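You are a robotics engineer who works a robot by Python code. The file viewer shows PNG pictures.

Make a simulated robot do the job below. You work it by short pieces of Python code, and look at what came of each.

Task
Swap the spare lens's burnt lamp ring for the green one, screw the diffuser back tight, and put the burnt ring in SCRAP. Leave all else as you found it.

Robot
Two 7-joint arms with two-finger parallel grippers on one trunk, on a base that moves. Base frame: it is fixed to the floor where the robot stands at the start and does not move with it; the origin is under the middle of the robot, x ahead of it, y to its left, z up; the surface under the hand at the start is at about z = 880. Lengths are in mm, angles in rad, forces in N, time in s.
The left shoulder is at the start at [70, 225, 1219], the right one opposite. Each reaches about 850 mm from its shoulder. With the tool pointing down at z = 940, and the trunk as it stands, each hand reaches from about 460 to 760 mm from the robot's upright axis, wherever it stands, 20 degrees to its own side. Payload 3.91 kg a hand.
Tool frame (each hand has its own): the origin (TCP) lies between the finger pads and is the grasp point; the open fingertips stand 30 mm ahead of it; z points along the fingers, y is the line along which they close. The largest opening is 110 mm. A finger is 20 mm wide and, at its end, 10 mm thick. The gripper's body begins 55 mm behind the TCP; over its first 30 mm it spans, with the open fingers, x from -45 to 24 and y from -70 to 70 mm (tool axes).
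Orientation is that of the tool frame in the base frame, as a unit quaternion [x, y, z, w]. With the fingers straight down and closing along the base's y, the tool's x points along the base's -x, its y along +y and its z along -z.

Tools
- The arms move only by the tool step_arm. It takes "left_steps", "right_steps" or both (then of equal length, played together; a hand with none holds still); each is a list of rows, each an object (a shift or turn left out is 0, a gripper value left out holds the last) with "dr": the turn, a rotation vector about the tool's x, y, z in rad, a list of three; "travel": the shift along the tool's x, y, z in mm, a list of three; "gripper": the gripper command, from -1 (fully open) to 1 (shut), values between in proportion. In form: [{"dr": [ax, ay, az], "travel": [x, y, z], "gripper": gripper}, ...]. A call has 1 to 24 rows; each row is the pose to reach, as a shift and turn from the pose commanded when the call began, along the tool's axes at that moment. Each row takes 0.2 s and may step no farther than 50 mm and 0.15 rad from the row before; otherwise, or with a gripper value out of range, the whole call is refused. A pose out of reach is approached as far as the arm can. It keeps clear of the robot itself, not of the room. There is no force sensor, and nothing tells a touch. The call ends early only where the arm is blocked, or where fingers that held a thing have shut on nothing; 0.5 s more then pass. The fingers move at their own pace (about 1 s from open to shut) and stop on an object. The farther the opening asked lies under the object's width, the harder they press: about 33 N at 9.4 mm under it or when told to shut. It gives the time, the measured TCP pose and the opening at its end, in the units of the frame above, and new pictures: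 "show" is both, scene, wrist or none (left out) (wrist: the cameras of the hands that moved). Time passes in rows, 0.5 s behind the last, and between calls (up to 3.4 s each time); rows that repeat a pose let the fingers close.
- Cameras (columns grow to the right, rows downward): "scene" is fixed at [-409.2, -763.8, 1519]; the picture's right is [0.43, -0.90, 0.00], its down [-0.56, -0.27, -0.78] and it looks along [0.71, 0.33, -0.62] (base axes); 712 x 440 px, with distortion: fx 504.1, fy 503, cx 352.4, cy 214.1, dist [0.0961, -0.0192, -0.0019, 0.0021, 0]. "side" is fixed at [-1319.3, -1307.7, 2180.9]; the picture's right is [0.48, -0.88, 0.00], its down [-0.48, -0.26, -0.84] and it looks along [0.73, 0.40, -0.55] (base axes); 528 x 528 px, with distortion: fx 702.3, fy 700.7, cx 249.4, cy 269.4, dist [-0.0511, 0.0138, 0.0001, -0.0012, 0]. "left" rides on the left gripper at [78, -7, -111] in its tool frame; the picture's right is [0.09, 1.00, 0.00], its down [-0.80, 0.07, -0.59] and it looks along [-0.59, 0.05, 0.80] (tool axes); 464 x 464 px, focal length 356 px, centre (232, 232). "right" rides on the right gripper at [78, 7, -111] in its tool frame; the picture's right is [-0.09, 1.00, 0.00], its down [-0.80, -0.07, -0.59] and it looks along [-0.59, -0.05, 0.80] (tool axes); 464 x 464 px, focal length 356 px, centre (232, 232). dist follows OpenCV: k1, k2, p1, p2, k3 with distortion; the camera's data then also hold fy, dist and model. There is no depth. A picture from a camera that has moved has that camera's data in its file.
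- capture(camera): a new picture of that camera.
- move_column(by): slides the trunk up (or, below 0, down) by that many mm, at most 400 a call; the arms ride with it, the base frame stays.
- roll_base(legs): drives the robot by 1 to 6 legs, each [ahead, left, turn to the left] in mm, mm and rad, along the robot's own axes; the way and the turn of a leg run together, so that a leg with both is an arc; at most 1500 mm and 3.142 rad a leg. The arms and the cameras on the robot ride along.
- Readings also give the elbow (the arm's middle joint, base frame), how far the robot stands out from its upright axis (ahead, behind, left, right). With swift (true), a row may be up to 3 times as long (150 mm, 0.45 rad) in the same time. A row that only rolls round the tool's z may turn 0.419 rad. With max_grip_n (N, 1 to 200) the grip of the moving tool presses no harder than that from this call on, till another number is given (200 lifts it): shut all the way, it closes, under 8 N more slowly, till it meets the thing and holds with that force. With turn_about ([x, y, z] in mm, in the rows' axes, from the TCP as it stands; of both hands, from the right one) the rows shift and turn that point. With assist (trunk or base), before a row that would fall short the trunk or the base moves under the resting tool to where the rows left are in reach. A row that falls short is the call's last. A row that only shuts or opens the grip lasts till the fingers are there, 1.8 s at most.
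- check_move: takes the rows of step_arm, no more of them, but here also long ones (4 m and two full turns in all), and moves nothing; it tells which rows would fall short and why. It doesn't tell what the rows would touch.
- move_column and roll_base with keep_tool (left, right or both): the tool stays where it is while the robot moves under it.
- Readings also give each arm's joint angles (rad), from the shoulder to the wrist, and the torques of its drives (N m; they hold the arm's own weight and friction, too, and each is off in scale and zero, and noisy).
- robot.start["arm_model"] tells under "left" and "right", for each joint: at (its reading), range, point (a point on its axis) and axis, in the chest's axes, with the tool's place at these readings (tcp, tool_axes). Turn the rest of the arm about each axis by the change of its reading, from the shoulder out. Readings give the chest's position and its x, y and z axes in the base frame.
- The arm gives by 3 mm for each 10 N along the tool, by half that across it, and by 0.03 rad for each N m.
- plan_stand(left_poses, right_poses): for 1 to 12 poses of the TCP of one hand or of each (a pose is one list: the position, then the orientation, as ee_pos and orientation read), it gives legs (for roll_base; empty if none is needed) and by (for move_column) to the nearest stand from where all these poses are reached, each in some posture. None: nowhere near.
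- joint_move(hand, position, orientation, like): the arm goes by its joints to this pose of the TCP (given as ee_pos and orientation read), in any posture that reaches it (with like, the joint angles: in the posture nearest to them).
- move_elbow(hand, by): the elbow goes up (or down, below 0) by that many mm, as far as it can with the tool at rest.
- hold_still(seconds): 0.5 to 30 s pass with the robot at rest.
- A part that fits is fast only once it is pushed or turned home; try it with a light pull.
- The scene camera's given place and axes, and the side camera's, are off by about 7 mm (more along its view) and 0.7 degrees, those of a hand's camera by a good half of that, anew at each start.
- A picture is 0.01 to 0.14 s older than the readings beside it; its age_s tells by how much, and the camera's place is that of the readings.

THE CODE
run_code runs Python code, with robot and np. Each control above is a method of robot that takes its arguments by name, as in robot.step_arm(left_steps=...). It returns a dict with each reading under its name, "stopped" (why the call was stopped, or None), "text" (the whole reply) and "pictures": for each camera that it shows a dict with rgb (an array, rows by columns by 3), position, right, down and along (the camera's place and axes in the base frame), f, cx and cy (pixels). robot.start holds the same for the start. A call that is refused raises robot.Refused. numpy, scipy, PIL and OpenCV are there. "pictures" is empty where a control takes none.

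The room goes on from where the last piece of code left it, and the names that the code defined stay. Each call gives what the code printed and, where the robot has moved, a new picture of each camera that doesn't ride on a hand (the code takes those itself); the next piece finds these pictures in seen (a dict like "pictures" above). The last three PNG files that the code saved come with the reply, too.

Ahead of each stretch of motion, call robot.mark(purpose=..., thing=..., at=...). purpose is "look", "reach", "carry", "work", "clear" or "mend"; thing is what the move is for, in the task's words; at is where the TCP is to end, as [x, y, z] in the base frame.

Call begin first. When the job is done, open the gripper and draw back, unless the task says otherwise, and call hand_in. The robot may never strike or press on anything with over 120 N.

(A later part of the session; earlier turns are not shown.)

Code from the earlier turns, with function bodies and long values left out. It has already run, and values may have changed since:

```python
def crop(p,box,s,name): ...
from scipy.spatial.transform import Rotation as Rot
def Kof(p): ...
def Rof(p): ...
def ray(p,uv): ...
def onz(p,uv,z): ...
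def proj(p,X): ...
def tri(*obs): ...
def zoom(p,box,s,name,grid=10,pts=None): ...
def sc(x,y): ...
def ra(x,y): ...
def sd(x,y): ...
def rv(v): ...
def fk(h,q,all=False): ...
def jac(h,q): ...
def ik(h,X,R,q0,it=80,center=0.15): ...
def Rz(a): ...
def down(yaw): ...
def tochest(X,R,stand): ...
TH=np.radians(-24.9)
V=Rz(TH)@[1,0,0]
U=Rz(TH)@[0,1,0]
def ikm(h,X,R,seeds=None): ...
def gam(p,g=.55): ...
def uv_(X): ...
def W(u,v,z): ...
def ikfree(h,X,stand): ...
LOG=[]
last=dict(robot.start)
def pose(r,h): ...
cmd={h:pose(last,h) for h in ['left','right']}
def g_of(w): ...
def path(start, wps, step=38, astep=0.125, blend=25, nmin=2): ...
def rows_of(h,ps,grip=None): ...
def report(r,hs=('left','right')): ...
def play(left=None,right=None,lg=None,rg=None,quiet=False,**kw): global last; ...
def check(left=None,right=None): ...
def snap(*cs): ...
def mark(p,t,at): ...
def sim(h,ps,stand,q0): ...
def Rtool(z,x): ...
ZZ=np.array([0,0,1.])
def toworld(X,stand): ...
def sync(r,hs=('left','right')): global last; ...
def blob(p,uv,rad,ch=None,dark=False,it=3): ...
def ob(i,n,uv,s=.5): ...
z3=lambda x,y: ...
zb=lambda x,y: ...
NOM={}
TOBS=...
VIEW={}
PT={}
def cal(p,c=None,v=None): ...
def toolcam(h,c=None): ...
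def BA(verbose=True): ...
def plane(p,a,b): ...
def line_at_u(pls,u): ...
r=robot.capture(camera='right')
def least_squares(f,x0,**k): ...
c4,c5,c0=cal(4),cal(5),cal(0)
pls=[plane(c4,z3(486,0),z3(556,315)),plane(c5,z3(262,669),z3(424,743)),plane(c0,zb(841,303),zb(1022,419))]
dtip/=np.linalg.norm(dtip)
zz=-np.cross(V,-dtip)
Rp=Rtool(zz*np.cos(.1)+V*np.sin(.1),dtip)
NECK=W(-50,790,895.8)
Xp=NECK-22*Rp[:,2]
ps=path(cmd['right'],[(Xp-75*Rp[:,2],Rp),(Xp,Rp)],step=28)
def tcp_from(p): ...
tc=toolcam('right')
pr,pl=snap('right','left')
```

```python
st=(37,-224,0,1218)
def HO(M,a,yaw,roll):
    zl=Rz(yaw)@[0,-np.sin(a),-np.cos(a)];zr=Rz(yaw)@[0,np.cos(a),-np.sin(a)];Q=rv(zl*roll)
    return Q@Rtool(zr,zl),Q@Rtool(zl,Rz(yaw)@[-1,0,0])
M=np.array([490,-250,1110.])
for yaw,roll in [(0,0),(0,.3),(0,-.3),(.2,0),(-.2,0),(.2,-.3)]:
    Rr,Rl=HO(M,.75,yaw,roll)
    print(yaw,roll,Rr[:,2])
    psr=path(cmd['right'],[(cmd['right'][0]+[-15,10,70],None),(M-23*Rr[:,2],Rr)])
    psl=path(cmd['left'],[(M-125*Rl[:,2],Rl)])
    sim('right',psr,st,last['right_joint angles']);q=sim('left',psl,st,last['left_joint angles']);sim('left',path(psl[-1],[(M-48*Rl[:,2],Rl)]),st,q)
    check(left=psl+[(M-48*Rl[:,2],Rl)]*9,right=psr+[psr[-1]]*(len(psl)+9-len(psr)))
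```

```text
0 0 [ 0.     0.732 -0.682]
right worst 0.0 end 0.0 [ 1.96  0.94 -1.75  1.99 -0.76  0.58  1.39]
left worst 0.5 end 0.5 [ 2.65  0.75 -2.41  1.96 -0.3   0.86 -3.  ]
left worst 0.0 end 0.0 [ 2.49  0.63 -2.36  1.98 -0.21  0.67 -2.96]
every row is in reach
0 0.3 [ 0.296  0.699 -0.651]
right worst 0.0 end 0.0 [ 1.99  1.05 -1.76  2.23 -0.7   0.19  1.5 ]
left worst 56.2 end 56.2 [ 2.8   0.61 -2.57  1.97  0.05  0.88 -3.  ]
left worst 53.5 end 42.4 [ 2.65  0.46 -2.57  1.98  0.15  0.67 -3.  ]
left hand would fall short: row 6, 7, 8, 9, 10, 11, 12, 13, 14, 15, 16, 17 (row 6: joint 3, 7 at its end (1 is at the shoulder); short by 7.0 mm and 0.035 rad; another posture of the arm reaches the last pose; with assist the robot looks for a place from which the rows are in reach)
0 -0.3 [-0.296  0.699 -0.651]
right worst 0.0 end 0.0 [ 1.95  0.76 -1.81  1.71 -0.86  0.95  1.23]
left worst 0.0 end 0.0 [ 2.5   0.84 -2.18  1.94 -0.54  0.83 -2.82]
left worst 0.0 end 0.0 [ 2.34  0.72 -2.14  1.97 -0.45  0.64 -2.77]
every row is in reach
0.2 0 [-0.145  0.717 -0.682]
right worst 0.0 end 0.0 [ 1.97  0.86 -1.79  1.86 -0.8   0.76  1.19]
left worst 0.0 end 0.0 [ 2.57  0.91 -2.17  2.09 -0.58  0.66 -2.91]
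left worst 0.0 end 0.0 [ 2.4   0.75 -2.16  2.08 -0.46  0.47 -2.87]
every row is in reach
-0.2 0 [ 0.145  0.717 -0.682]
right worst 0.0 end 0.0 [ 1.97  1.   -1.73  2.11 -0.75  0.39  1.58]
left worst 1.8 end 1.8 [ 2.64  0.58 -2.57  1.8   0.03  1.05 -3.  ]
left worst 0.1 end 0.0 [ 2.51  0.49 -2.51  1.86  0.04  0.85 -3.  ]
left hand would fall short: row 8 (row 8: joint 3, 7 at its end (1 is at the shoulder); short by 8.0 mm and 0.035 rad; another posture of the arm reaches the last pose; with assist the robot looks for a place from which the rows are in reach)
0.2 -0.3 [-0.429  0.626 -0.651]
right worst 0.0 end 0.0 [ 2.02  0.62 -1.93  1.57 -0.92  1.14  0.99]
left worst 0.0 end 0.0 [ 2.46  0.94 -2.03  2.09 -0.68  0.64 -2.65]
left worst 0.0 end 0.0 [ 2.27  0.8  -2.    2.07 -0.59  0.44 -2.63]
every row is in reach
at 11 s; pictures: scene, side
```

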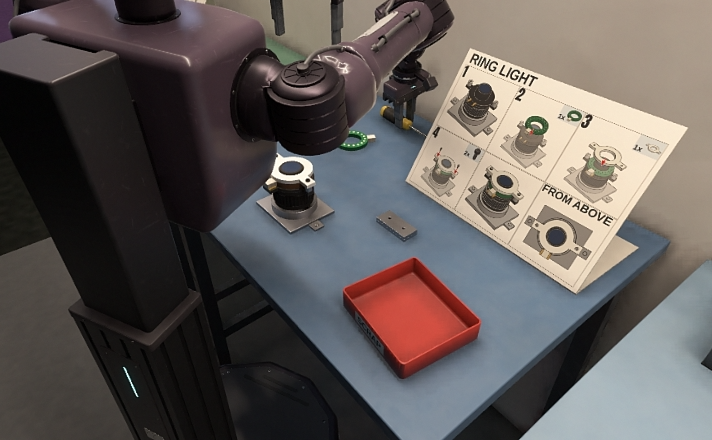

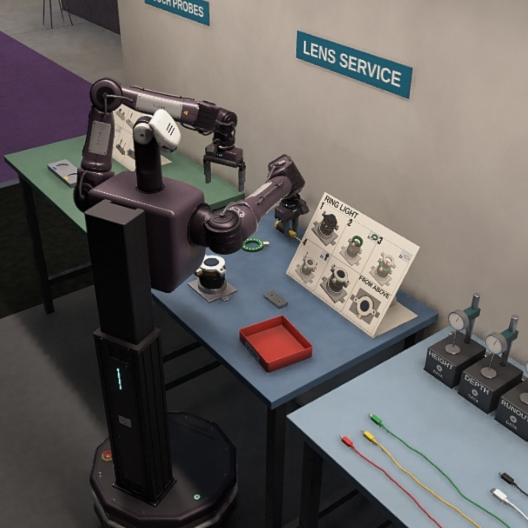

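```python
Rr,Rl=HO(M,.75,0,-.3)
psr=path(cmd['right'],[(cmd['right'][0]+[-15,10,70],None),(M-23*Rr[:,2],Rr)],step=32,astep=.11)
psl=path(cmd['left'],[(M-125*Rl[:,2],Rl)],astep=.1)
mark('carry','screwdriver',M-23*Rr[:,2])
play(left=psl,right=psr,lg=56)
pr,pl,ps_,pd=snap('right','left','scene','side')
zoom(pr,(0,0,464,300),3,'a.png',grid=20);zoom(pl,(0,0,464,300),3,'b.png',grid=20)
```

```text
left [ 488.6 -163.2 1201.9] dev [-1.4  1.6  0.4] [ 0.003 -0.003 -0.005] open 56.2 q [ 2.57  0.83 -2.26  1.96 -0.48  0.84 -2.79]
right [ 499.  -266.8 1126. ] dev [ 2.2 -0.7  1. ] [-0.009 -0.001  0.002] open 27.1 q [ 1.88  0.75 -1.69  1.69 -0.99  0.92  1.16]
  t 14.9 stopped None chest [39.5, -225.0, 1218.1]
ids [('right', 10), ('left', 11), ('scene', 12), ('side', 13)]
at 15 s; pictures: scene, side, a.png, b.png
```

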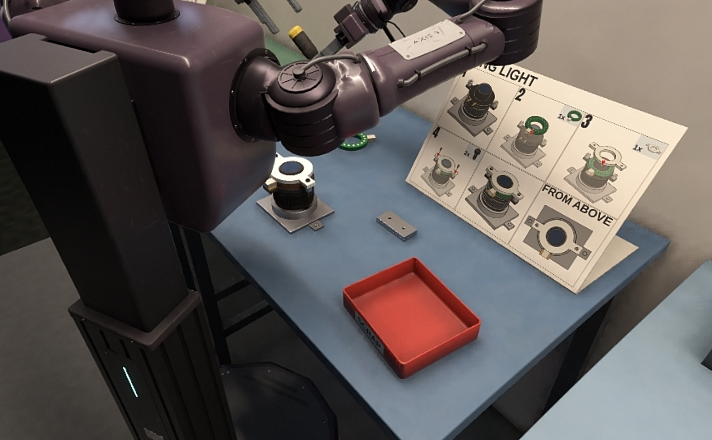

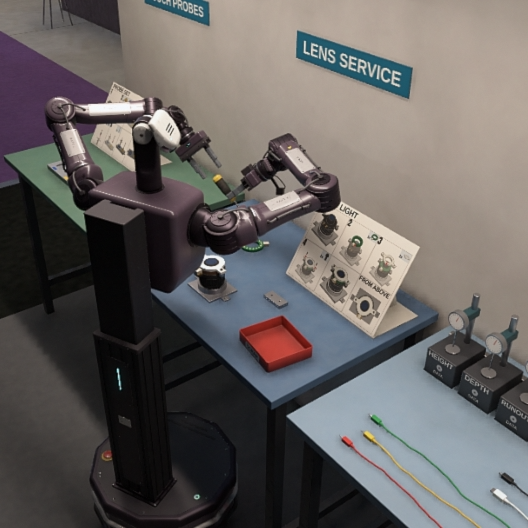

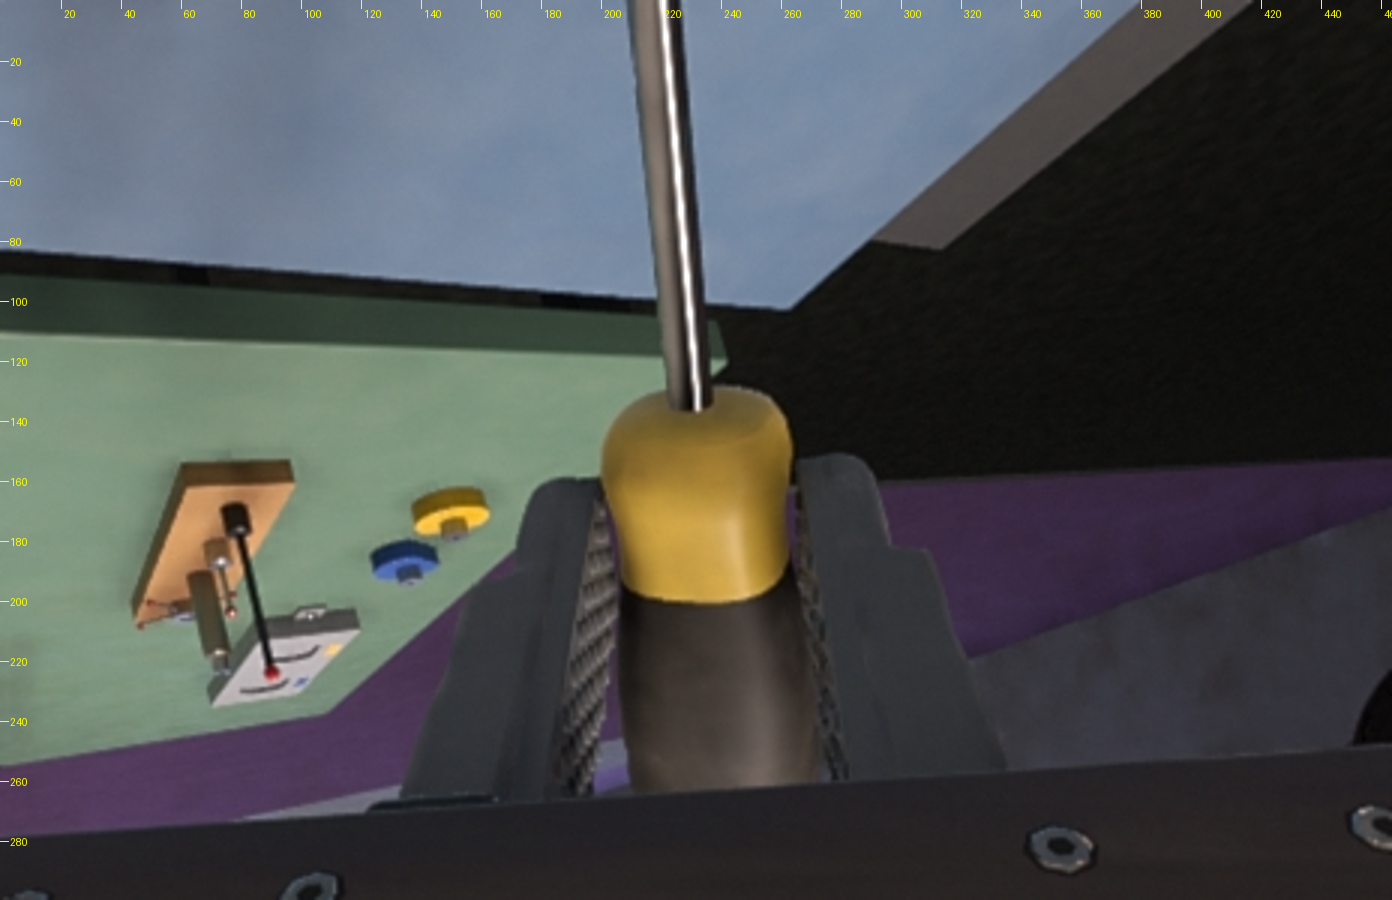

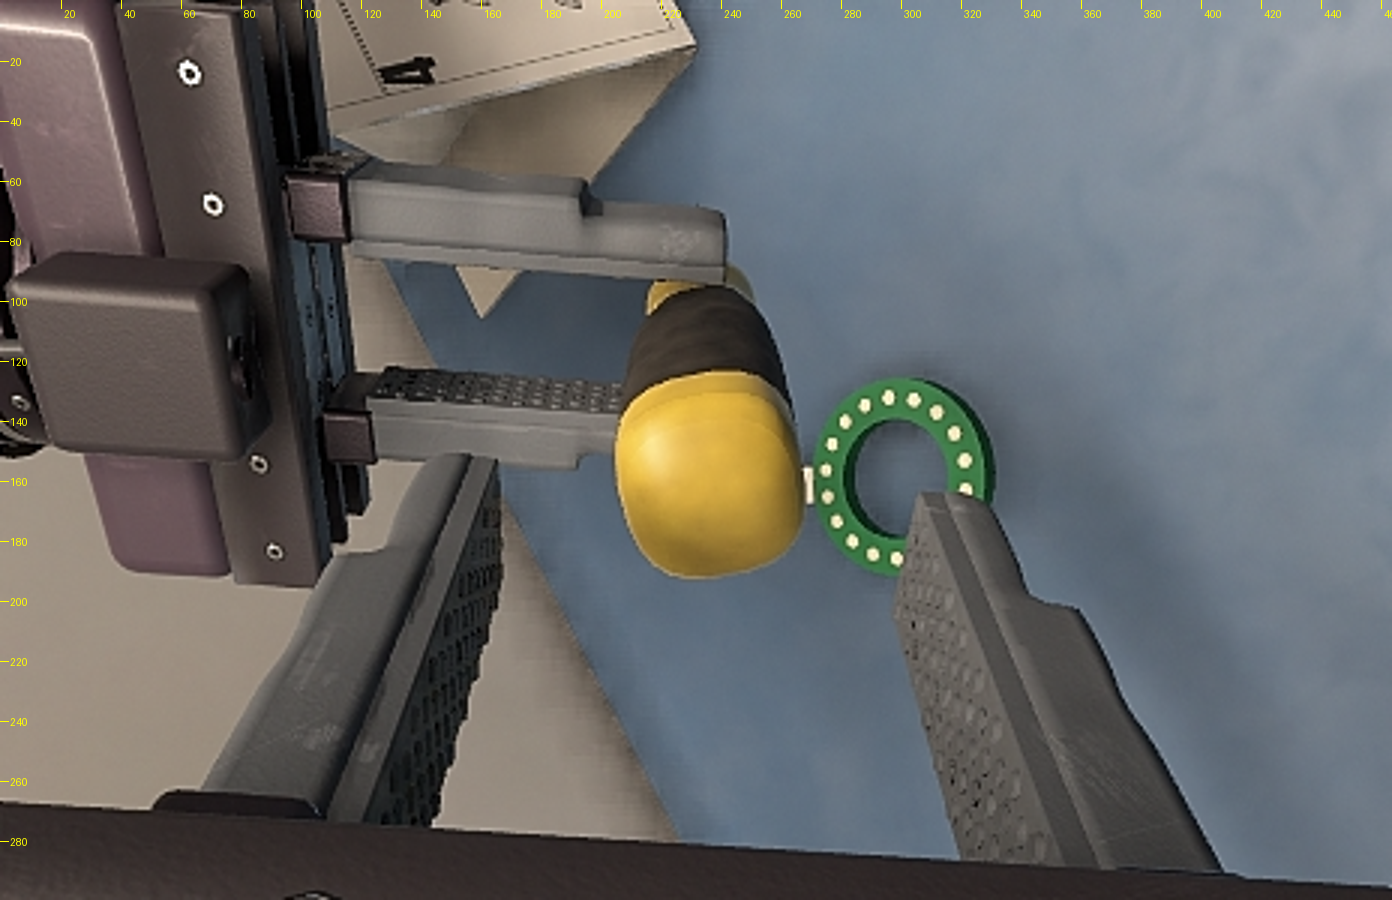

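```python
def est(p):
    if isinstance(p,int):p=LOG[p]
    X,R=tcp_from(p);X2,R2=pose(p['read'],p['cam']);return .65*X+.35*X2,Rot.from_matrix([R,R2]).mean([.7,.3]).as_matrix()
tl=toolcam('left');tc=toolcam('right')
A,B=onz(tc,z3(690,403),23),onz(tc,z3(654,0),23);print('in right',A,B)
for f in [tcp_from,est]:
    XR,RR=f(10);XL,RL=f(11)
    for x in [-80,-48,0,120]:
        print(x,RL.T@(XR+RR@(A+(B-A)*(x-A[0])/(B[0]-A[0]))-XL))
for a,b,z in [((615,452),(804,470),56),((629,360),(789,374),85),((646,300),(753,300),137)]:
    A,B=onz(tl,z3(*a),z),onz(tl,z3(*b),z);print((A+B)/2,np.linalg.norm(A-B))
print('fingertip',onz(tl,z3(724,283),115),RL.T@(XR+RR@[-10,13.5,30]-XL))
zoom(LOG[11],(190,50,290,200),7,'a.png');zoom(LOG[12],(240,0,380,80),8,'b.png');zoom(LOG[13],(190,140,280,220),12,'c.png')
```

```text
in right [22.     0.113 23.   ] [66.818  0.375 23.   ]
-80 [-6.36  -0.92  46.215]
-48 [-6.177 -1.236 78.214]
0 [ -5.903  -1.709 126.211]
120 [ -5.217  -2.892 246.206]
-80 [-5.314 -1.458 46.264]
-48 [-5.129 -1.796 78.263]
0 [ -4.851  -2.303 126.26 ]
120 [ -4.157  -3.571 246.253]
[ 0.205  0.989 56.   ] 30.56398288238377
[ 5.39   0.728 85.   ] 28.888086316427515
[  2.122  -0.575 137.   ] 23.611586431165907
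fingertip [ 12.081   3.381 115.   ] [  8.699   4.735 116.334]
at 15 s; pictures: a.png, b.png, c.png
```

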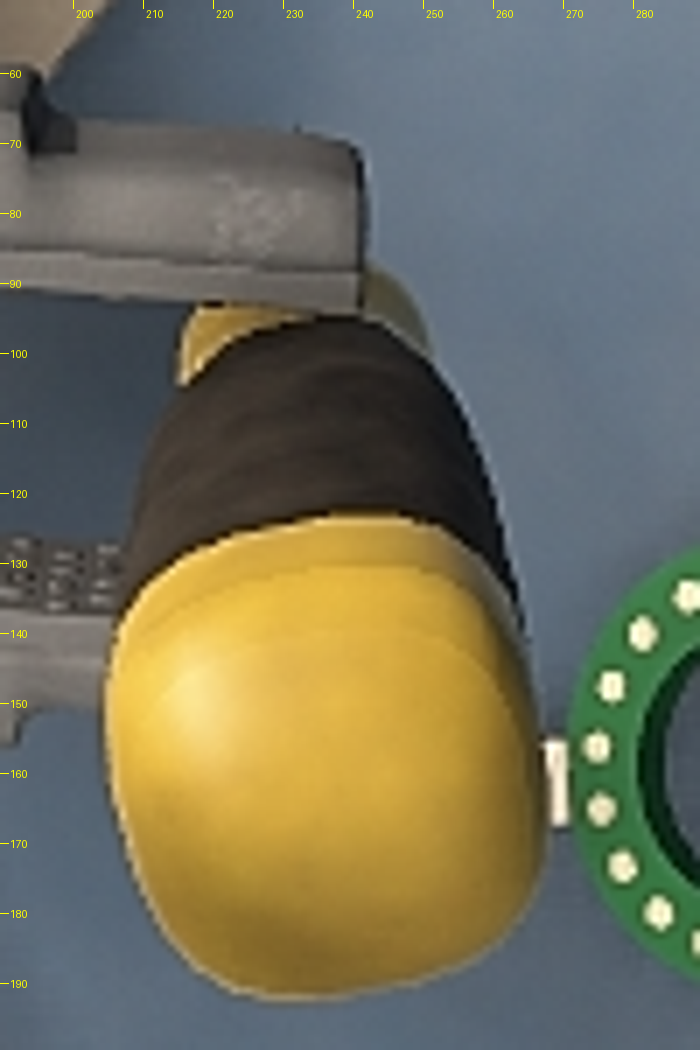

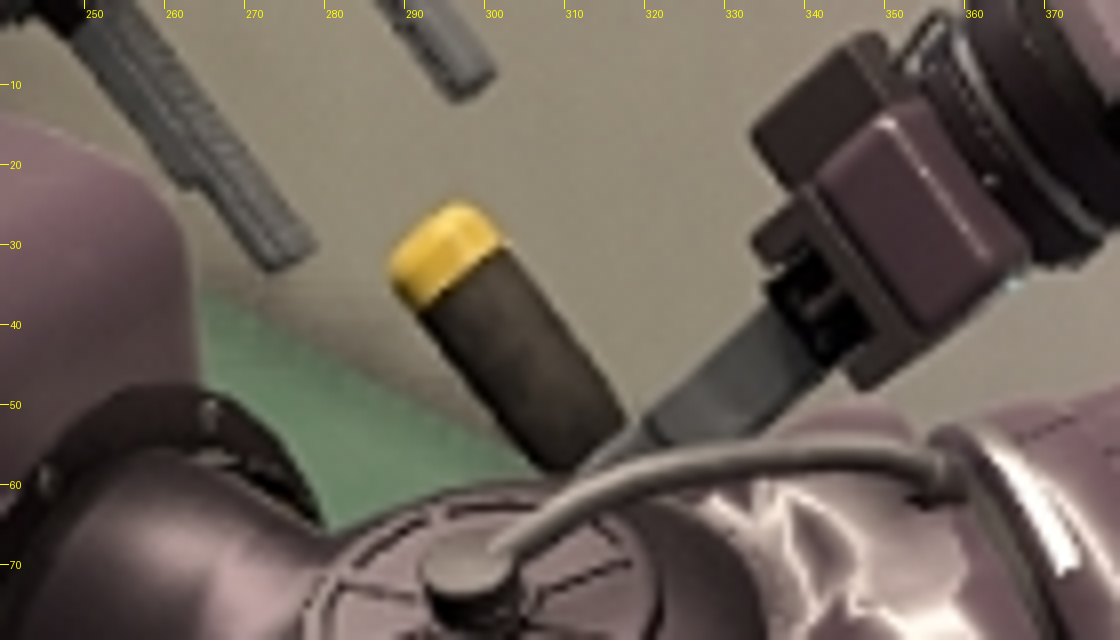

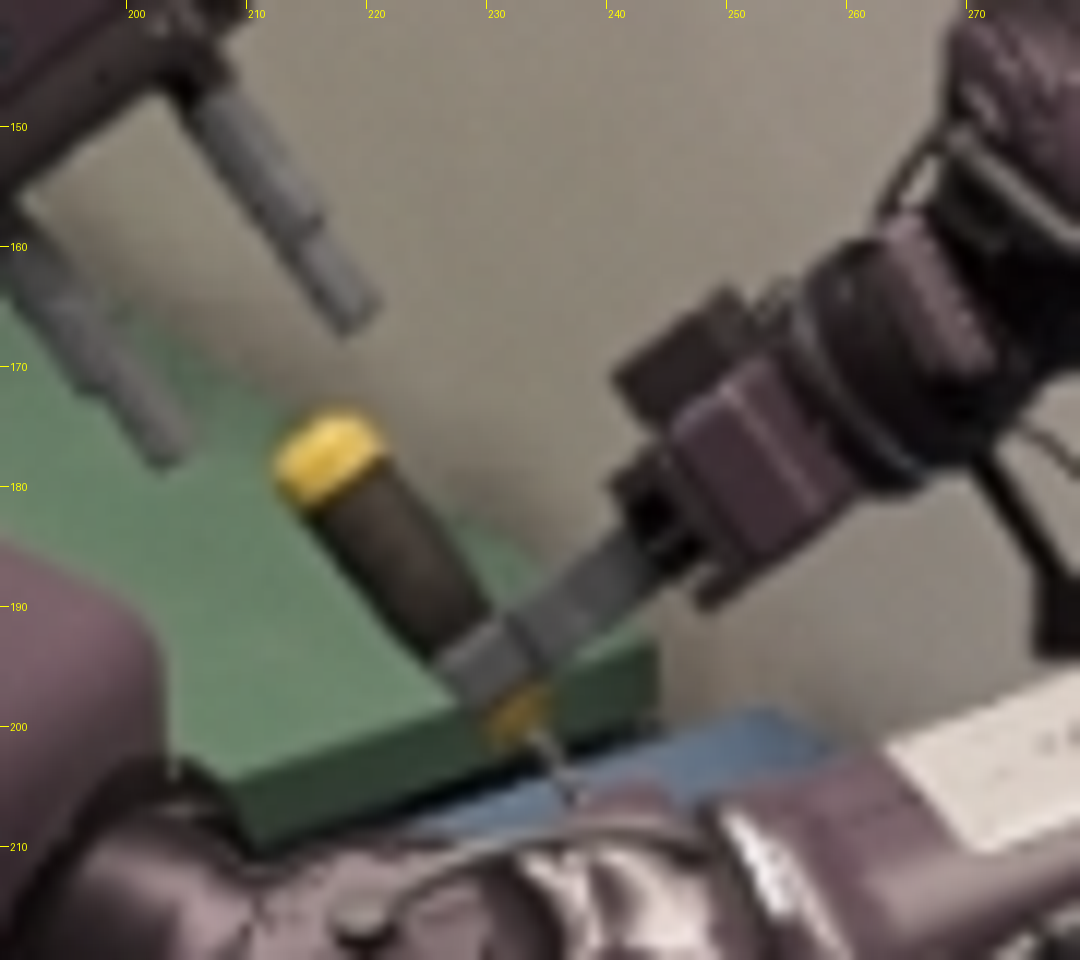

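```python
def autoled(i,ks,rad):
    for k in ks:
        uv=proj(cal(i),PT[f'led{k}'])[0];b=blob(LOG[i],uv,rad,0,it=5);ob(i,f'led{k}',b,.3)
    print(i,np.array(b)-uv)
print(proj(cal(11),[PT[f'led{k}'] for k in range(18)]+[PT['cardBL']])*3)
autoled(7,range(18),3.8)
uvs=proj(cal(11),[PT[f'led{k}'] for k in range(18)])*3
autoled(11,[k for k in range(18) if not(uvs[k][0]>885 and uvs[k][1]>475)],4)
ob(11,'cardBL',z3(697,45),.8)
TOBS+=[('left',1,-28.1,z3(498,457)),('left',-1,-28.1,z3(504,578)),('left',1,28.1,z3(919,491)),('left',-1,28.1,z3(892,609)),('right',1,-23.15,z3(533,481)),('right',1,23.15,z3(864,453)),('right',-1,-23.15,z3(555,592)),('right',-1,23.15,z3(862,566))]
BA()
def est(i):
    X,R=tcp_from(i);v=VIEW.get(i,np.zeros(6));return X+v[:3],rv(v[3:])@R
tl=toolcam('left')
XR,RR=est(10);XL,RL=est(11)
print('fingertip',onz(tl,(241.3,94.3),116.3),RL.T@(XR+RR@[-9.7,14,30]-XL))
print('far finger edge',onz(tl,z3(500,407),116.3),RL.T@(XR+RR@[-9.7,-14,-20]-XL))
```

```text
[[824.629 471.992]
 [830.715 445.984]
 [844.407 423.685]
 [864.097 407.572]
 [887.728 400.149]
 [912.668 402.442]
 [935.71  414.838]
 [953.419 436.032]
 [963.518 462.989]
 [964.528 492.24 ]
 [956.558 519.476]
 [941.017 541.82 ]
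 [919.55  556.032]
 [895.36  560.992]
 [871.76  556.078]
 [850.984 542.943]
 [835.526 523.126]
 [826.402 498.645]
 [696.895  46.734]]
7 [0.149 0.505]
11 [-0.015 -1.02 ]
rms 0.4202095034395639 ft [ 9.6   29.959  0.786]
scene [-1.088 -0.258 -8.109] [ 2.356 -4.393 -2.617]
side [ 0.335 -0.517  3.644] [2.836 1.452 0.665]
left [-0.848  2.261  8.312] [ 1.622 -1.724  2.761]
right [-1.102  4.313 -0.756] [-4.441  1.56   2.175]
3 [ 0.044 -0.022  0.011] [-0.077 -0.119 -0.119]
4 [-0.155 -0.178  0.127] [-0.166  0.081  0.718]
5 [ 0.041  0.163 -0.112] [0.406 0.282 0.231]
7 [-0.322 -0.015 -0.077] [-0.009  0.887 -0.133]
11 [0.403 0.048 0.032] [ 0.172 -1.175  0.037]
boltN [ 248.235 -365.867  882.691] [-227.342  379.203  882.691]
cardBL [ 465.096 -471.688  886.294] [-232.02   620.46   886.294]
h1 [ 321.476 -492.454  892.23 ] [-311.325  498.934  892.23 ]
h2 [ 304.612 -528.689  892.229] [-351.292  498.894  892.229]
led0 [ 584.133 -317.523  893.438] [-42.067 663.523 893.438]
led9 [ 555.689 -257.149  893.43 ] [  0.72  612.303 893.43 ]
plateNB [ 302.455 -377.52   885.831] [-215.083  433.289  885.831]
sF [ 304.151 -245.679  981.755] [-94.783 379.318 981.755]
sN [ 256.535 -347.658  981.755] [-207.331  379.065  981.755]
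fingertip [ 11.519   3.635 116.3  ] [  8.641   5.439 116.63 ]
far finger edge [-17.883 -42.16  116.3  ] [-19.604 -44.421 116.166]
at 15 s; pictures: none, as the robot has not moved
```

```python
X0,Rl=cmd['left'];Xh=X0+Rl@[-3.2,.4,78];Rl2=Rl@rv([0,.004,0])
ps=path(cmd['left'],[(X0+Rl@[-3.2,.4,20],Rl2),(Xh,Rl2)],step=22)
mark('reach','screwdriver',Xh)
play(left=ps+[ps[-1]],lg=[56]*len(ps)+[0])
report(last)
HAND=dict(cmd=dict(cmd),read={h:pose(last,h) for h in cmd},q={h:last[h+'_joint angles'] for h in cmd})
pr,pl=snap('right','left')
zoom(pr,(0,0,464,300),2,'a.png',grid=20);zoom(pl,(0,0,464,300),3,'b.png',grid=20)
```

```text
left [ 490.9 -216.  1143.1] dev [-2.   1.  -0.4] [-0.001 -0.002 -0.002] open 30.3 q [ 2.39  0.72 -2.22  1.99 -0.39  0.65 -2.75]
  t 17.2 stopped None chest [39.8, -225.3, 1218.0]
left [ 490.9 -216.  1143.1] dev [-2.   1.  -0.4] [-0.001 -0.002 -0.002] open 30.3 q [ 2.39  0.72 -2.22  1.99 -0.39  0.65 -2.75]
right [ 499.4 -266.2 1126.3] dev [ 2.6 -0.1  1.3] [-0.006 -0.001  0.003] open 27.1 q [ 1.88  0.75 -1.69  1.69 -0.99  0.91  1.16]
  t 17.2 stopped None chest [39.8, -225.3, 1218.0]
ids [('right', 14), ('left', 15)]
at 17 s; pictures: scene, side, a.png, b.png
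```

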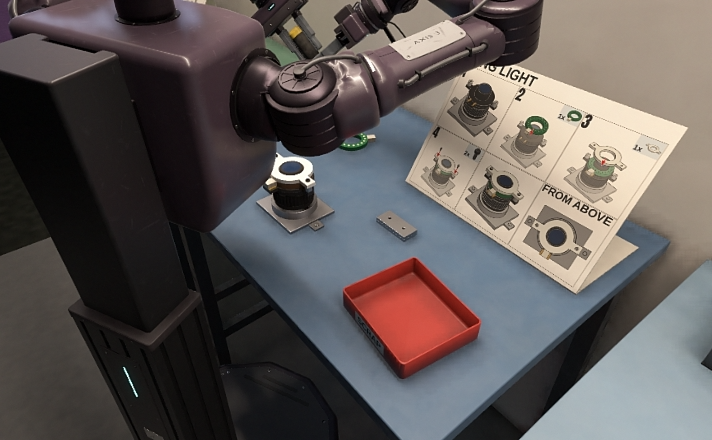

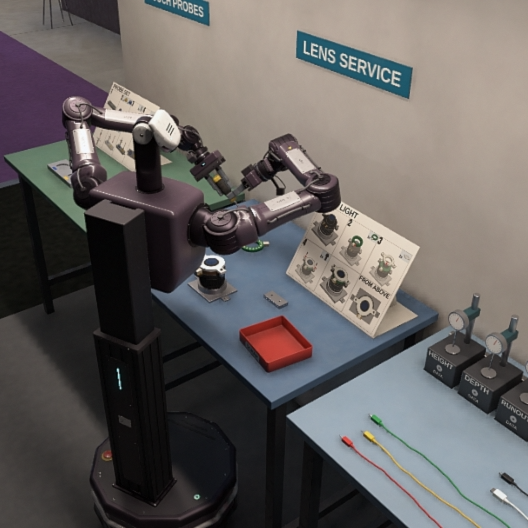

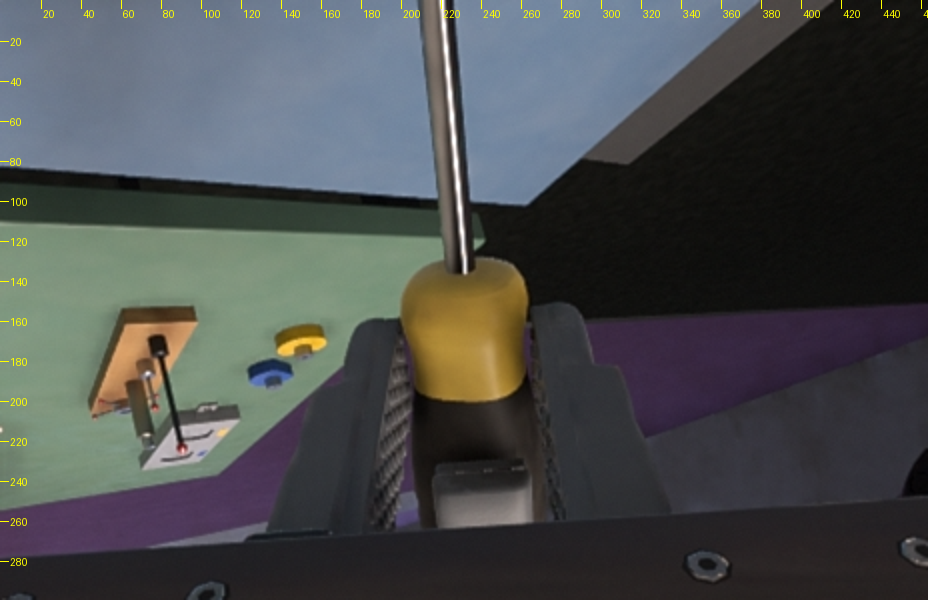

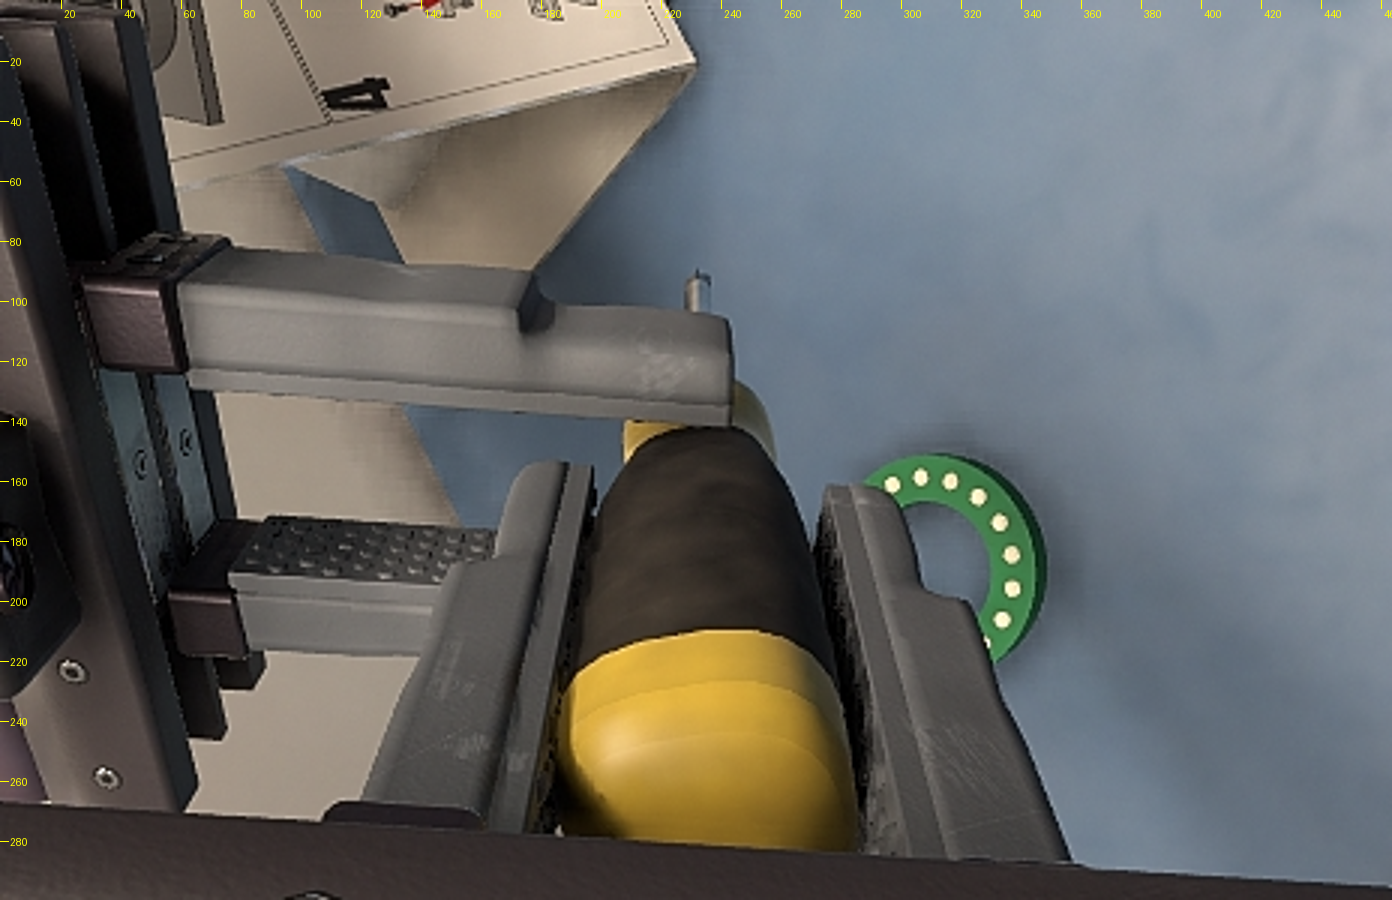

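```python
X0,Rr=cmd['right'];Xb=X0-60*Rr[:,2]
mark('clear','screwdriver',Xb)
ps=path(cmd['right'],[(Xb,Rr)],step=25)
play(right=[cmd['right']]+ps,rg=60)
pl,pr=snap('left','right')
zoom(pl,(180,60,290,170),8,'a.png')
mark('carry','screwdriver',PT['sN']+[0,0,180])
r=robot.move_column(by=60);sync(r)
b=np.array(r['robot x, y, heading']);tgt=W(-192,45,0);dth=TH+.3-b[2]
d=Rz(-(b[2]+dth/2))@(tgt-[b[0],b[1],0]);print(d,dth)
r=robot.roll_base(legs=[[float(d[0]),float(d[1]),float(dth)]]);sync(r);print(tgt)
pl,pr=snap('left','right')
zoom(pl,(0,0,464,300),3,'b.png',grid=20);zoom(pr,(0,0,464,300),3,'c.png',grid=20)
```

```text
right [ 517.6 -307.6 1164.1] dev [3.1 0.4 0.1] [-0.004  0.001  0.002] open 60.3 q [ 2.    0.76 -1.75  1.57 -1.11  1.06  1.03]
  t 19.2 stopped None chest [39.7, -225.5, 1218.0]
ids [('left', 16), ('right', 17)]
left [ 490.6 -217.  1202.2] dev [0. 0. 0.] [0. 0. 0.] open 30.3 q [ 2.4   0.71 -2.23  1.99 -0.37  0.65 -2.74]
right [ 517.5 -307.6 1223.5] dev [0. 0. 0.] [0. 0. 0.] open 60.3 q [ 2.01  0.76 -1.78  1.58 -1.09  1.06  1.04]
  t 20.5 stopped None chest [41.0, -225.1, 1280.4]
[35.9, -226.2, -0.003]
[-78.018  27.804   0.   ] -0.13158698374658806
left [ 410.3 -241.  1203.5] dev [0. 0. 0.] [0. 0. 0.] open 30.2 q [ 2.4   0.71 -2.23  1.98 -0.37  0.65 -2.74]
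right [ 426.4 -334.1 1224.4] dev [0. 0. 0.] [0. 0. 0.] open 60.3 q [ 2.01  0.76 -1.78  1.58 -1.09  1.06  1.04]
  t 22.2 stopped None chest [-37.5, -193.3, 1280.1]
[-39.5, -189.5, -0.125]
[ -40.022 -193.099    0.   ]
ids [('left', 18), ('right', 19)]
at 22 s; pictures: scene, side, a.png, b.png, c.png
```

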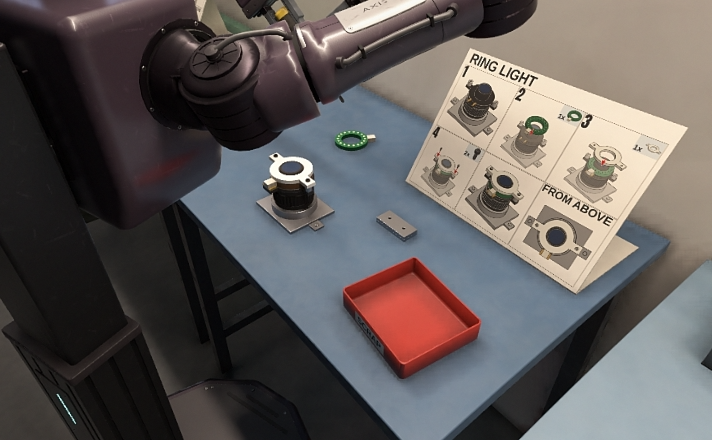

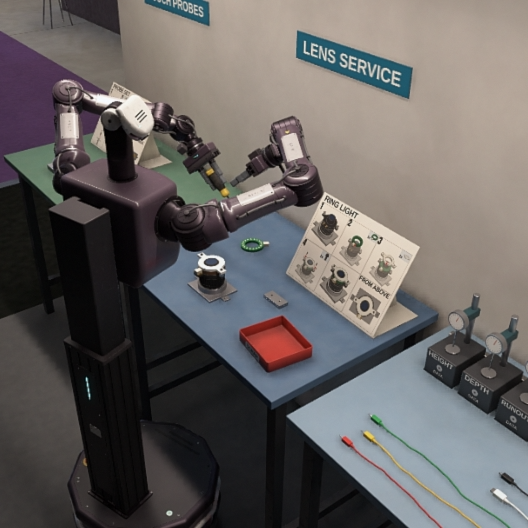

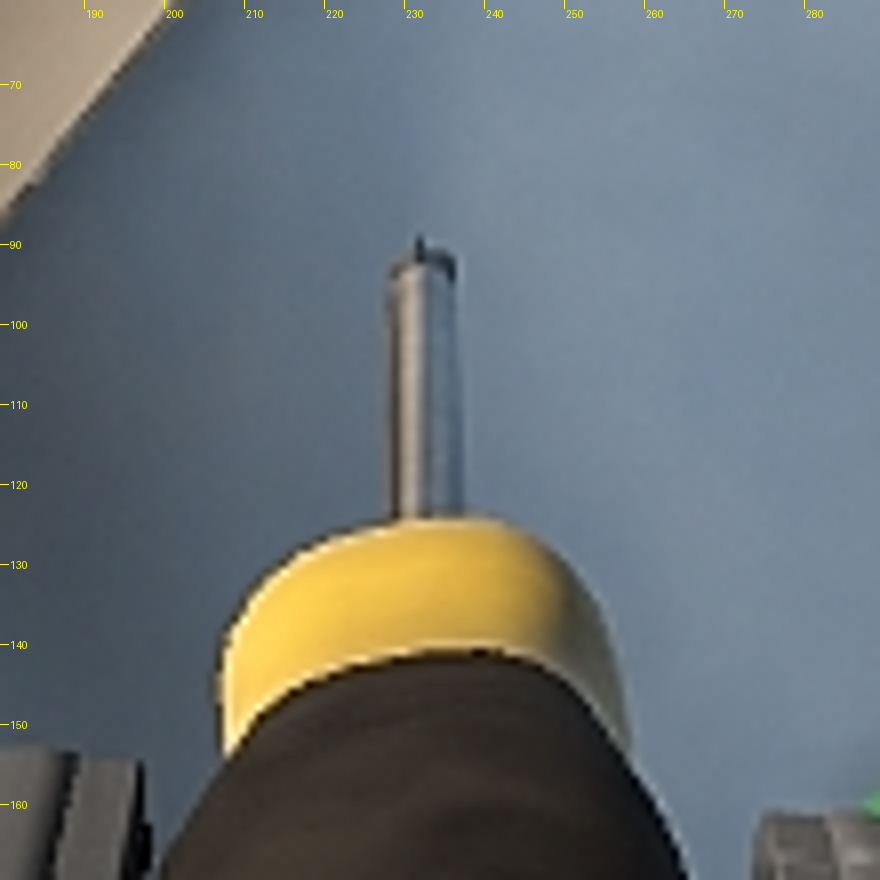

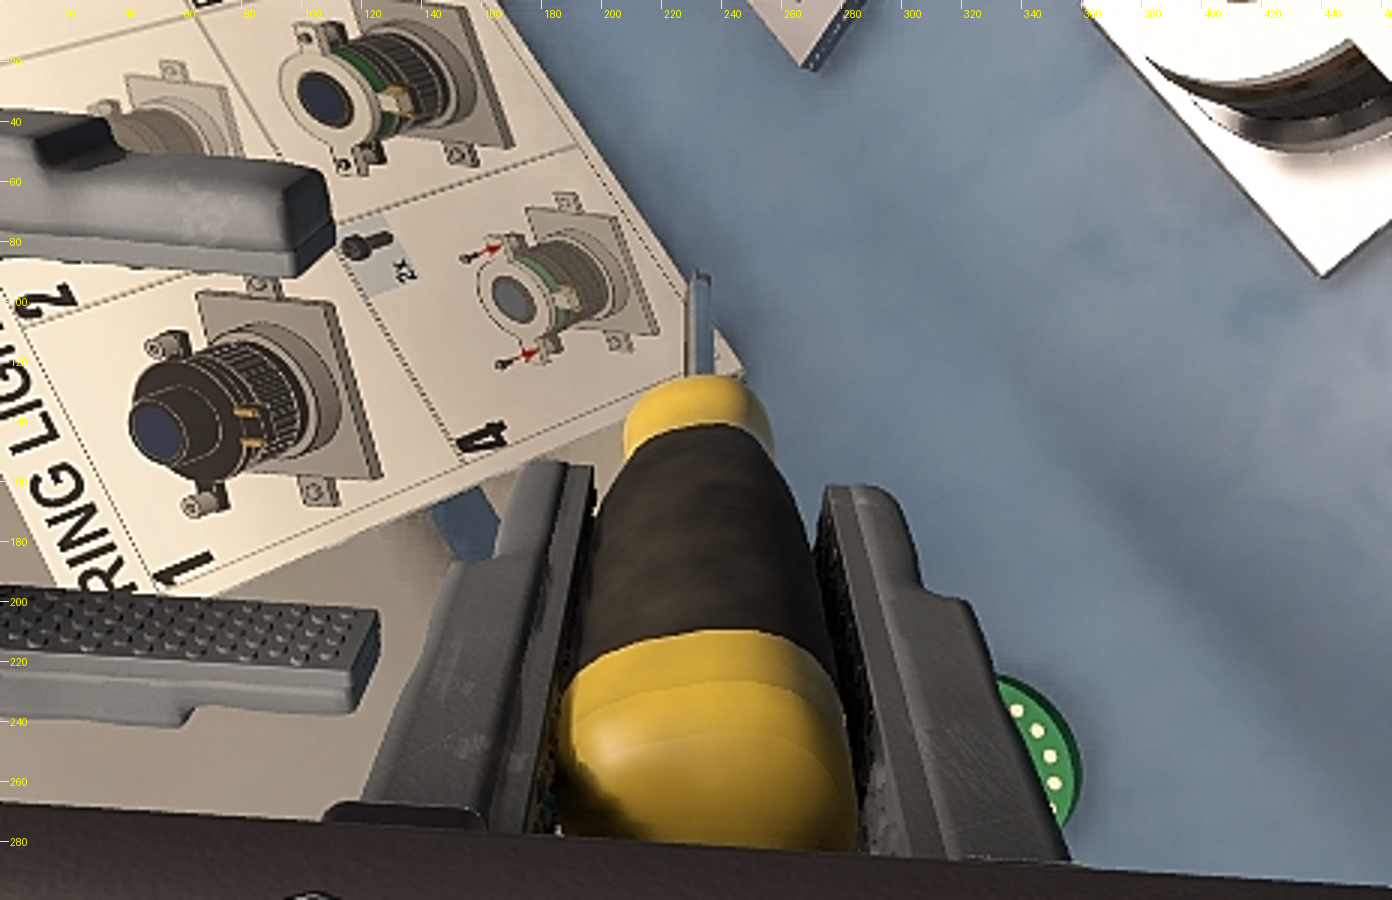

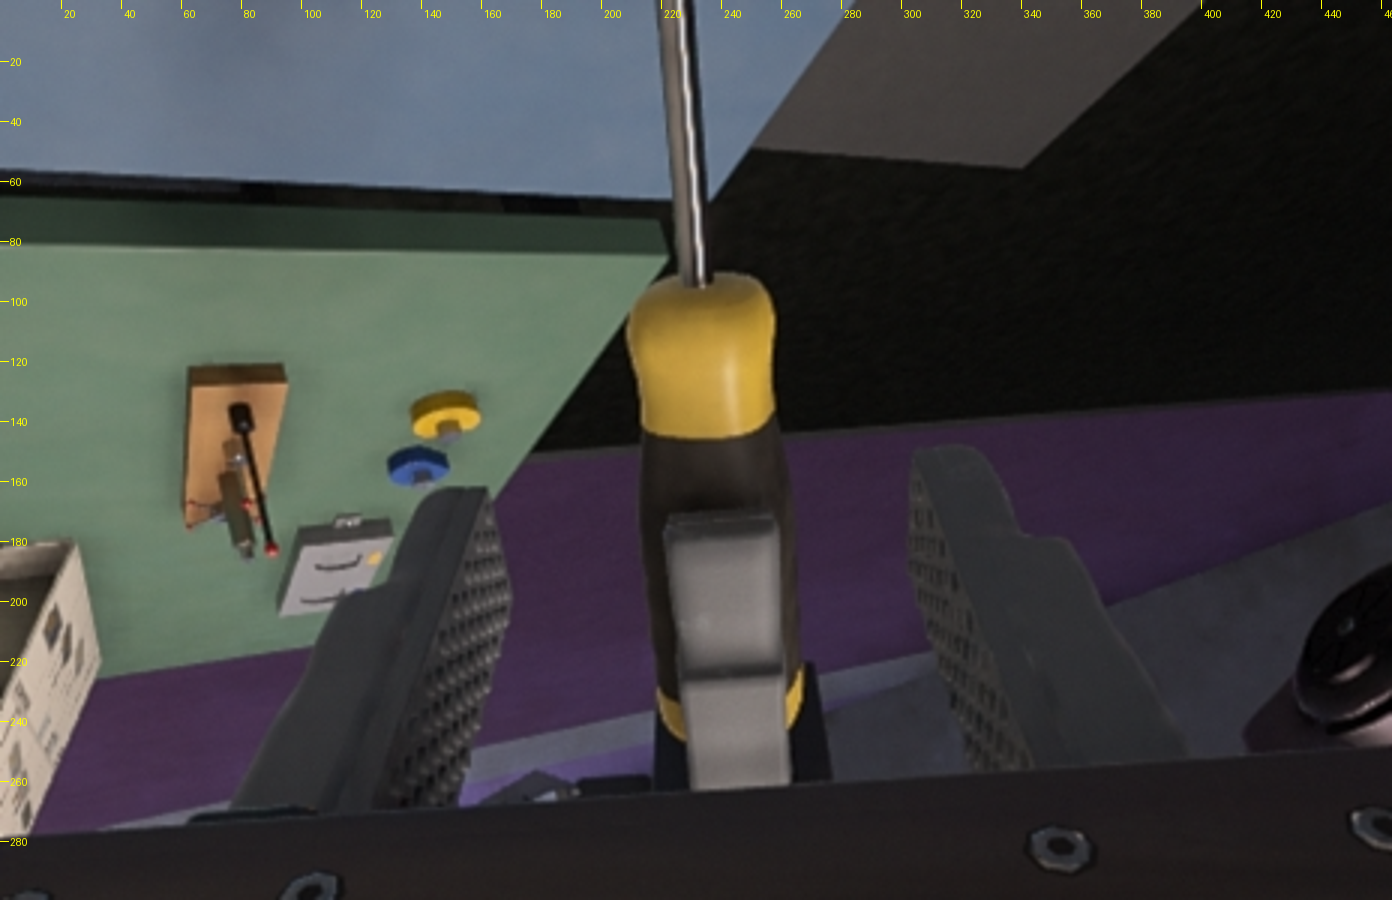

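```python
zoom(LOG[18],(30,0,230,180),7,'a.png',grid=0)
tl=toolcam('left')
for z in [160,170,180,190]:print(onz(tl,(232,89.7),z))
st=(-40.5,-191,-.125,1280)
def Robs(az,tilt):
    d=np.array([np.cos(az),np.sin(az),0]);return Rtool(d*np.sin(tilt)-ZZ*np.cos(tilt),-d)
for az in [TH+np.pi/2,TH+np.pi/2+.35,TH+np.pi/2+.7]:
    Ro=Robs(az,.8);Xo=PT['sN']-Ro@[12,0,70]
    psr=path(cmd['right'],[(Xo,Ro)]);print(az,uv_(Xo),uv_(Xo+Ro@[78,0,-111]),uv_(Xo+Ro@[0,0,-190]))
    sim('right',psr,st,last['right_joint angles'])
for yaw in [-.3,0,.3]:
  for s in ['sN','sF']:
    psl=path(cmd['left'],[(PT[s]+[0,0,195],down(yaw))]);sim('left',psl,st,last['left_joint angles'])
```

```text
[  2.346  -1.213 160.   ]
[ -0.253  -0.994 170.   ]
[ -2.852  -0.774 180.   ]
[ -5.451  -0.554 190.   ]
1.1362093430483085 [-249.185  379.065 1039.132] [-383.155  379.065 1060.513] [-385.483  379.065 1171.507]
right worst 46.0 end 46.0 [ 1.63  1.78 -1.91  2.51 -0.73  0.16  1.05]
1.4862093430483085 [-246.648  393.416 1039.132] [-372.495  439.354 1060.513] [-374.682  440.152 1171.507]
right worst 0.0 end 0.0 [ 1.71  1.56 -1.92  2.37 -0.85  0.43  0.85]
1.8362093430483084 [-239.343  406.028 1039.132] [-341.808  492.334 1060.513] [-343.589  493.833 1171.507]
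right worst 0.0 end 0.0 [ 1.82  1.29 -2.01  2.17 -0.95  0.65  0.6 ]
left worst 0.0 end 0.0 [ 2.64 -0.13 -1.94  1.82 -0.7   0.89 -2.72]
left worst 0.0 end 0.0 [ 2.72  0.13 -2.14  2.04 -0.67  0.85 -2.9 ]
left worst 0.0 end 0.0 [ 2.57 -0.11 -1.88  1.8  -0.84  0.86 -2.49]
left worst 0.0 end 0.0 [ 2.6   0.18 -2.02  2.02 -0.87  0.81 -2.68]
left worst 0.0 end 0.0 [ 2.53 -0.11 -1.84  1.79 -0.91  0.83 -2.23]
left worst 0.0 end 0.0 [ 2.55  0.2  -1.97  2.01 -0.96  0.78 -2.41]
at 22 s; pictures: a.png
```

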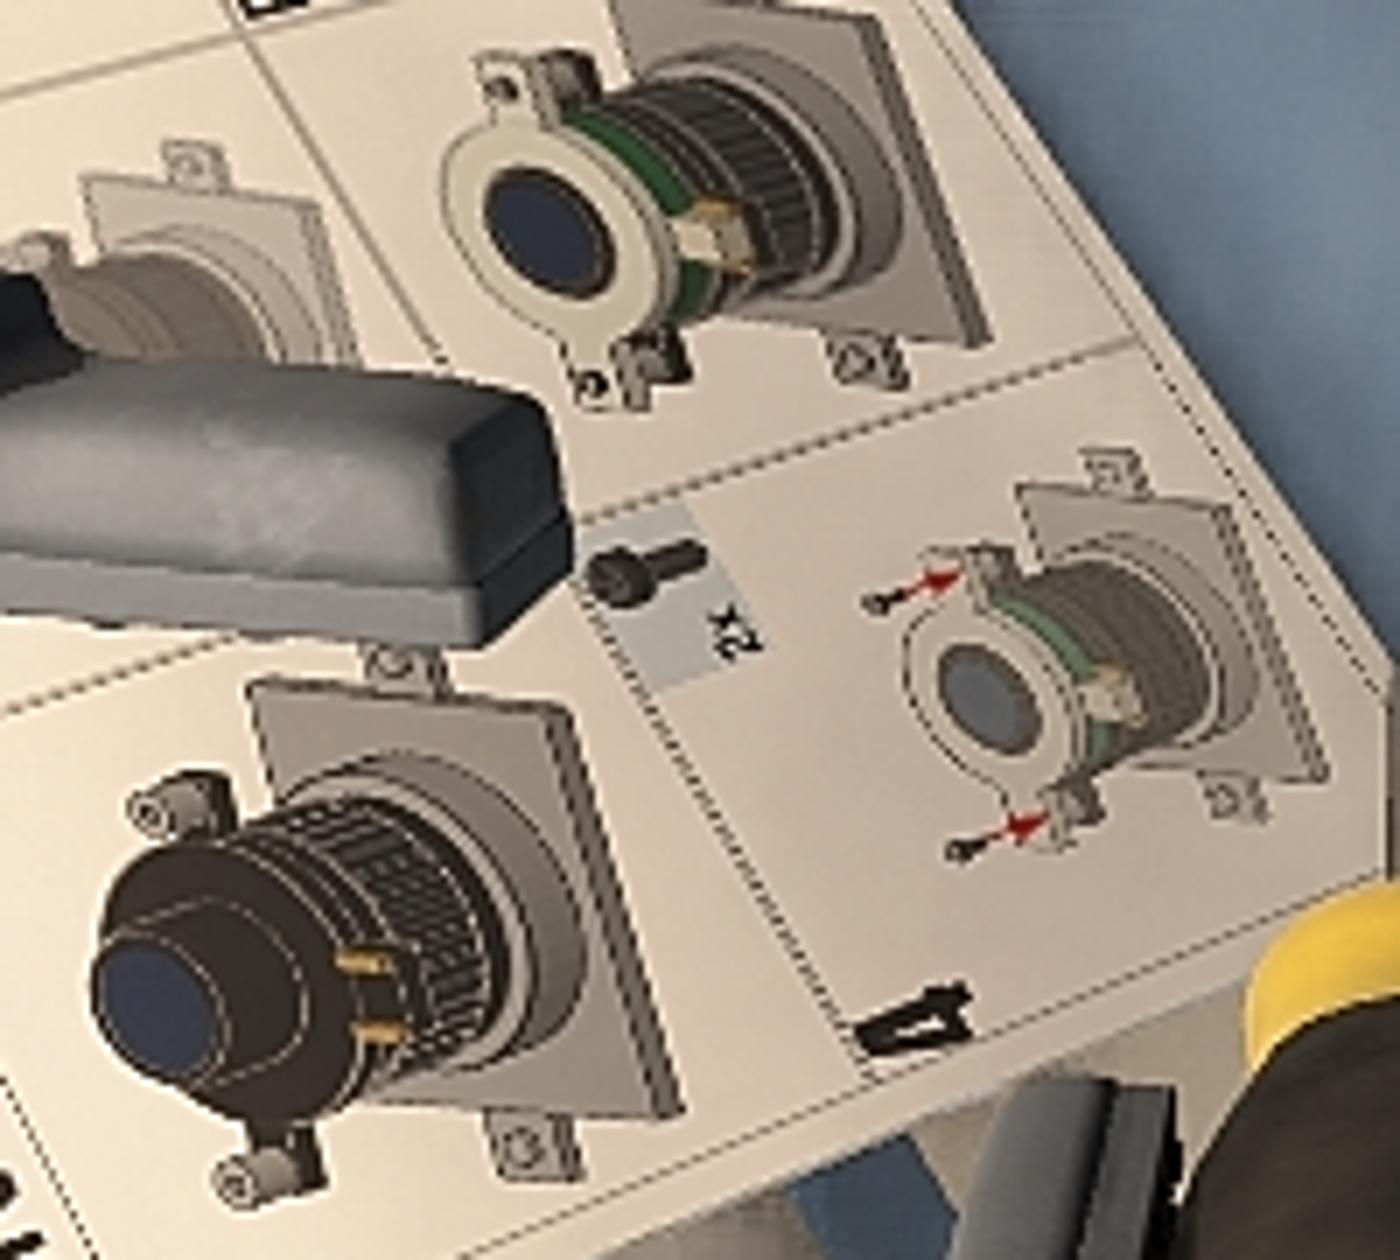

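```python
Ro=Robs(TH+np.pi/2+.55,.85);Xo=PT['sN']-Ro@[14,0,68]
def pathn(start,wps,n,blend=25):
    lo,hi=2.,60.
    for _ in range(30):
        s=(lo+hi)/2;p=path(start,wps,step=s,astep=s/300,blend=blend)
        if len(p)==n:return p
        if len(p)>n:lo=s
        else:hi=s
    return p
def drv_clear(psl,psr):
    n=max(len(psl),len(psr))
    for k in range(n):
        (XL,RL),(XR,RR)=psl[min(k,len(psl)-1)],psr[min(k,len(psr)-1)]
        print([ (RR.T@(XL+RL@[0,0,z]-XR)).round() for z in [-60,50,170]])
psr=pathn(cmd['right'],[(Xo+[40,-30,70],Ro),(Xo,Ro)],11)
psl=pathn(cmd['left'],[(PT['sN']+[0,0,170+16],down(-.25))],11)
drv_clear(psl,psr);check(left=psl,right=psr)
```

```text
[array([-113.,    2.,   77.]), array([-3.,  3., 82.]), array([117.,   5.,  88.])]
[array([-124.,    0.,   65.]), array([-15.,   3.,  78.]), array([104.,   7.,  92.])]
[array([-134.,   -2.,   52.]), array([-26.,   3.,  74.]), array([91.,  8., 97.])]
[array([-144.,   -5.,   40.]), array([-38.,   1.,  69.]), array([ 77.,   8., 101.])]
[array([-154.,   -9.,   28.]), array([-50.,  -1.,  65.]), array([ 63.,   7., 104.])]
[array([-163.,  -13.,   17.]), array([-62.,  -5.,  60.]), array([ 47.,   5., 108.])]
[array([-171.,  -17.,    3.]), array([-73.,  -8.,  54.]), array([ 33.,   2., 109.])]
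[array([-174.,  -16.,  -20.]), array([-80.,  -8.,  38.]), array([ 22.,   1., 101.])]
[array([-173.,  -10.,  -50.]), array([-83.,  -5.,  14.]), array([14.,  1., 84.])]
[array([-171.,   -3.,  -81.]), array([-87.,  -1., -11.]), array([ 6.,  0., 66.])]
[array([-171.,   -0.,  -94.]), array([-88.,  -0., -22.]), array([ 2., -0., 57.])]
every row is in reach
at 22 s; pictures: scene, side
```

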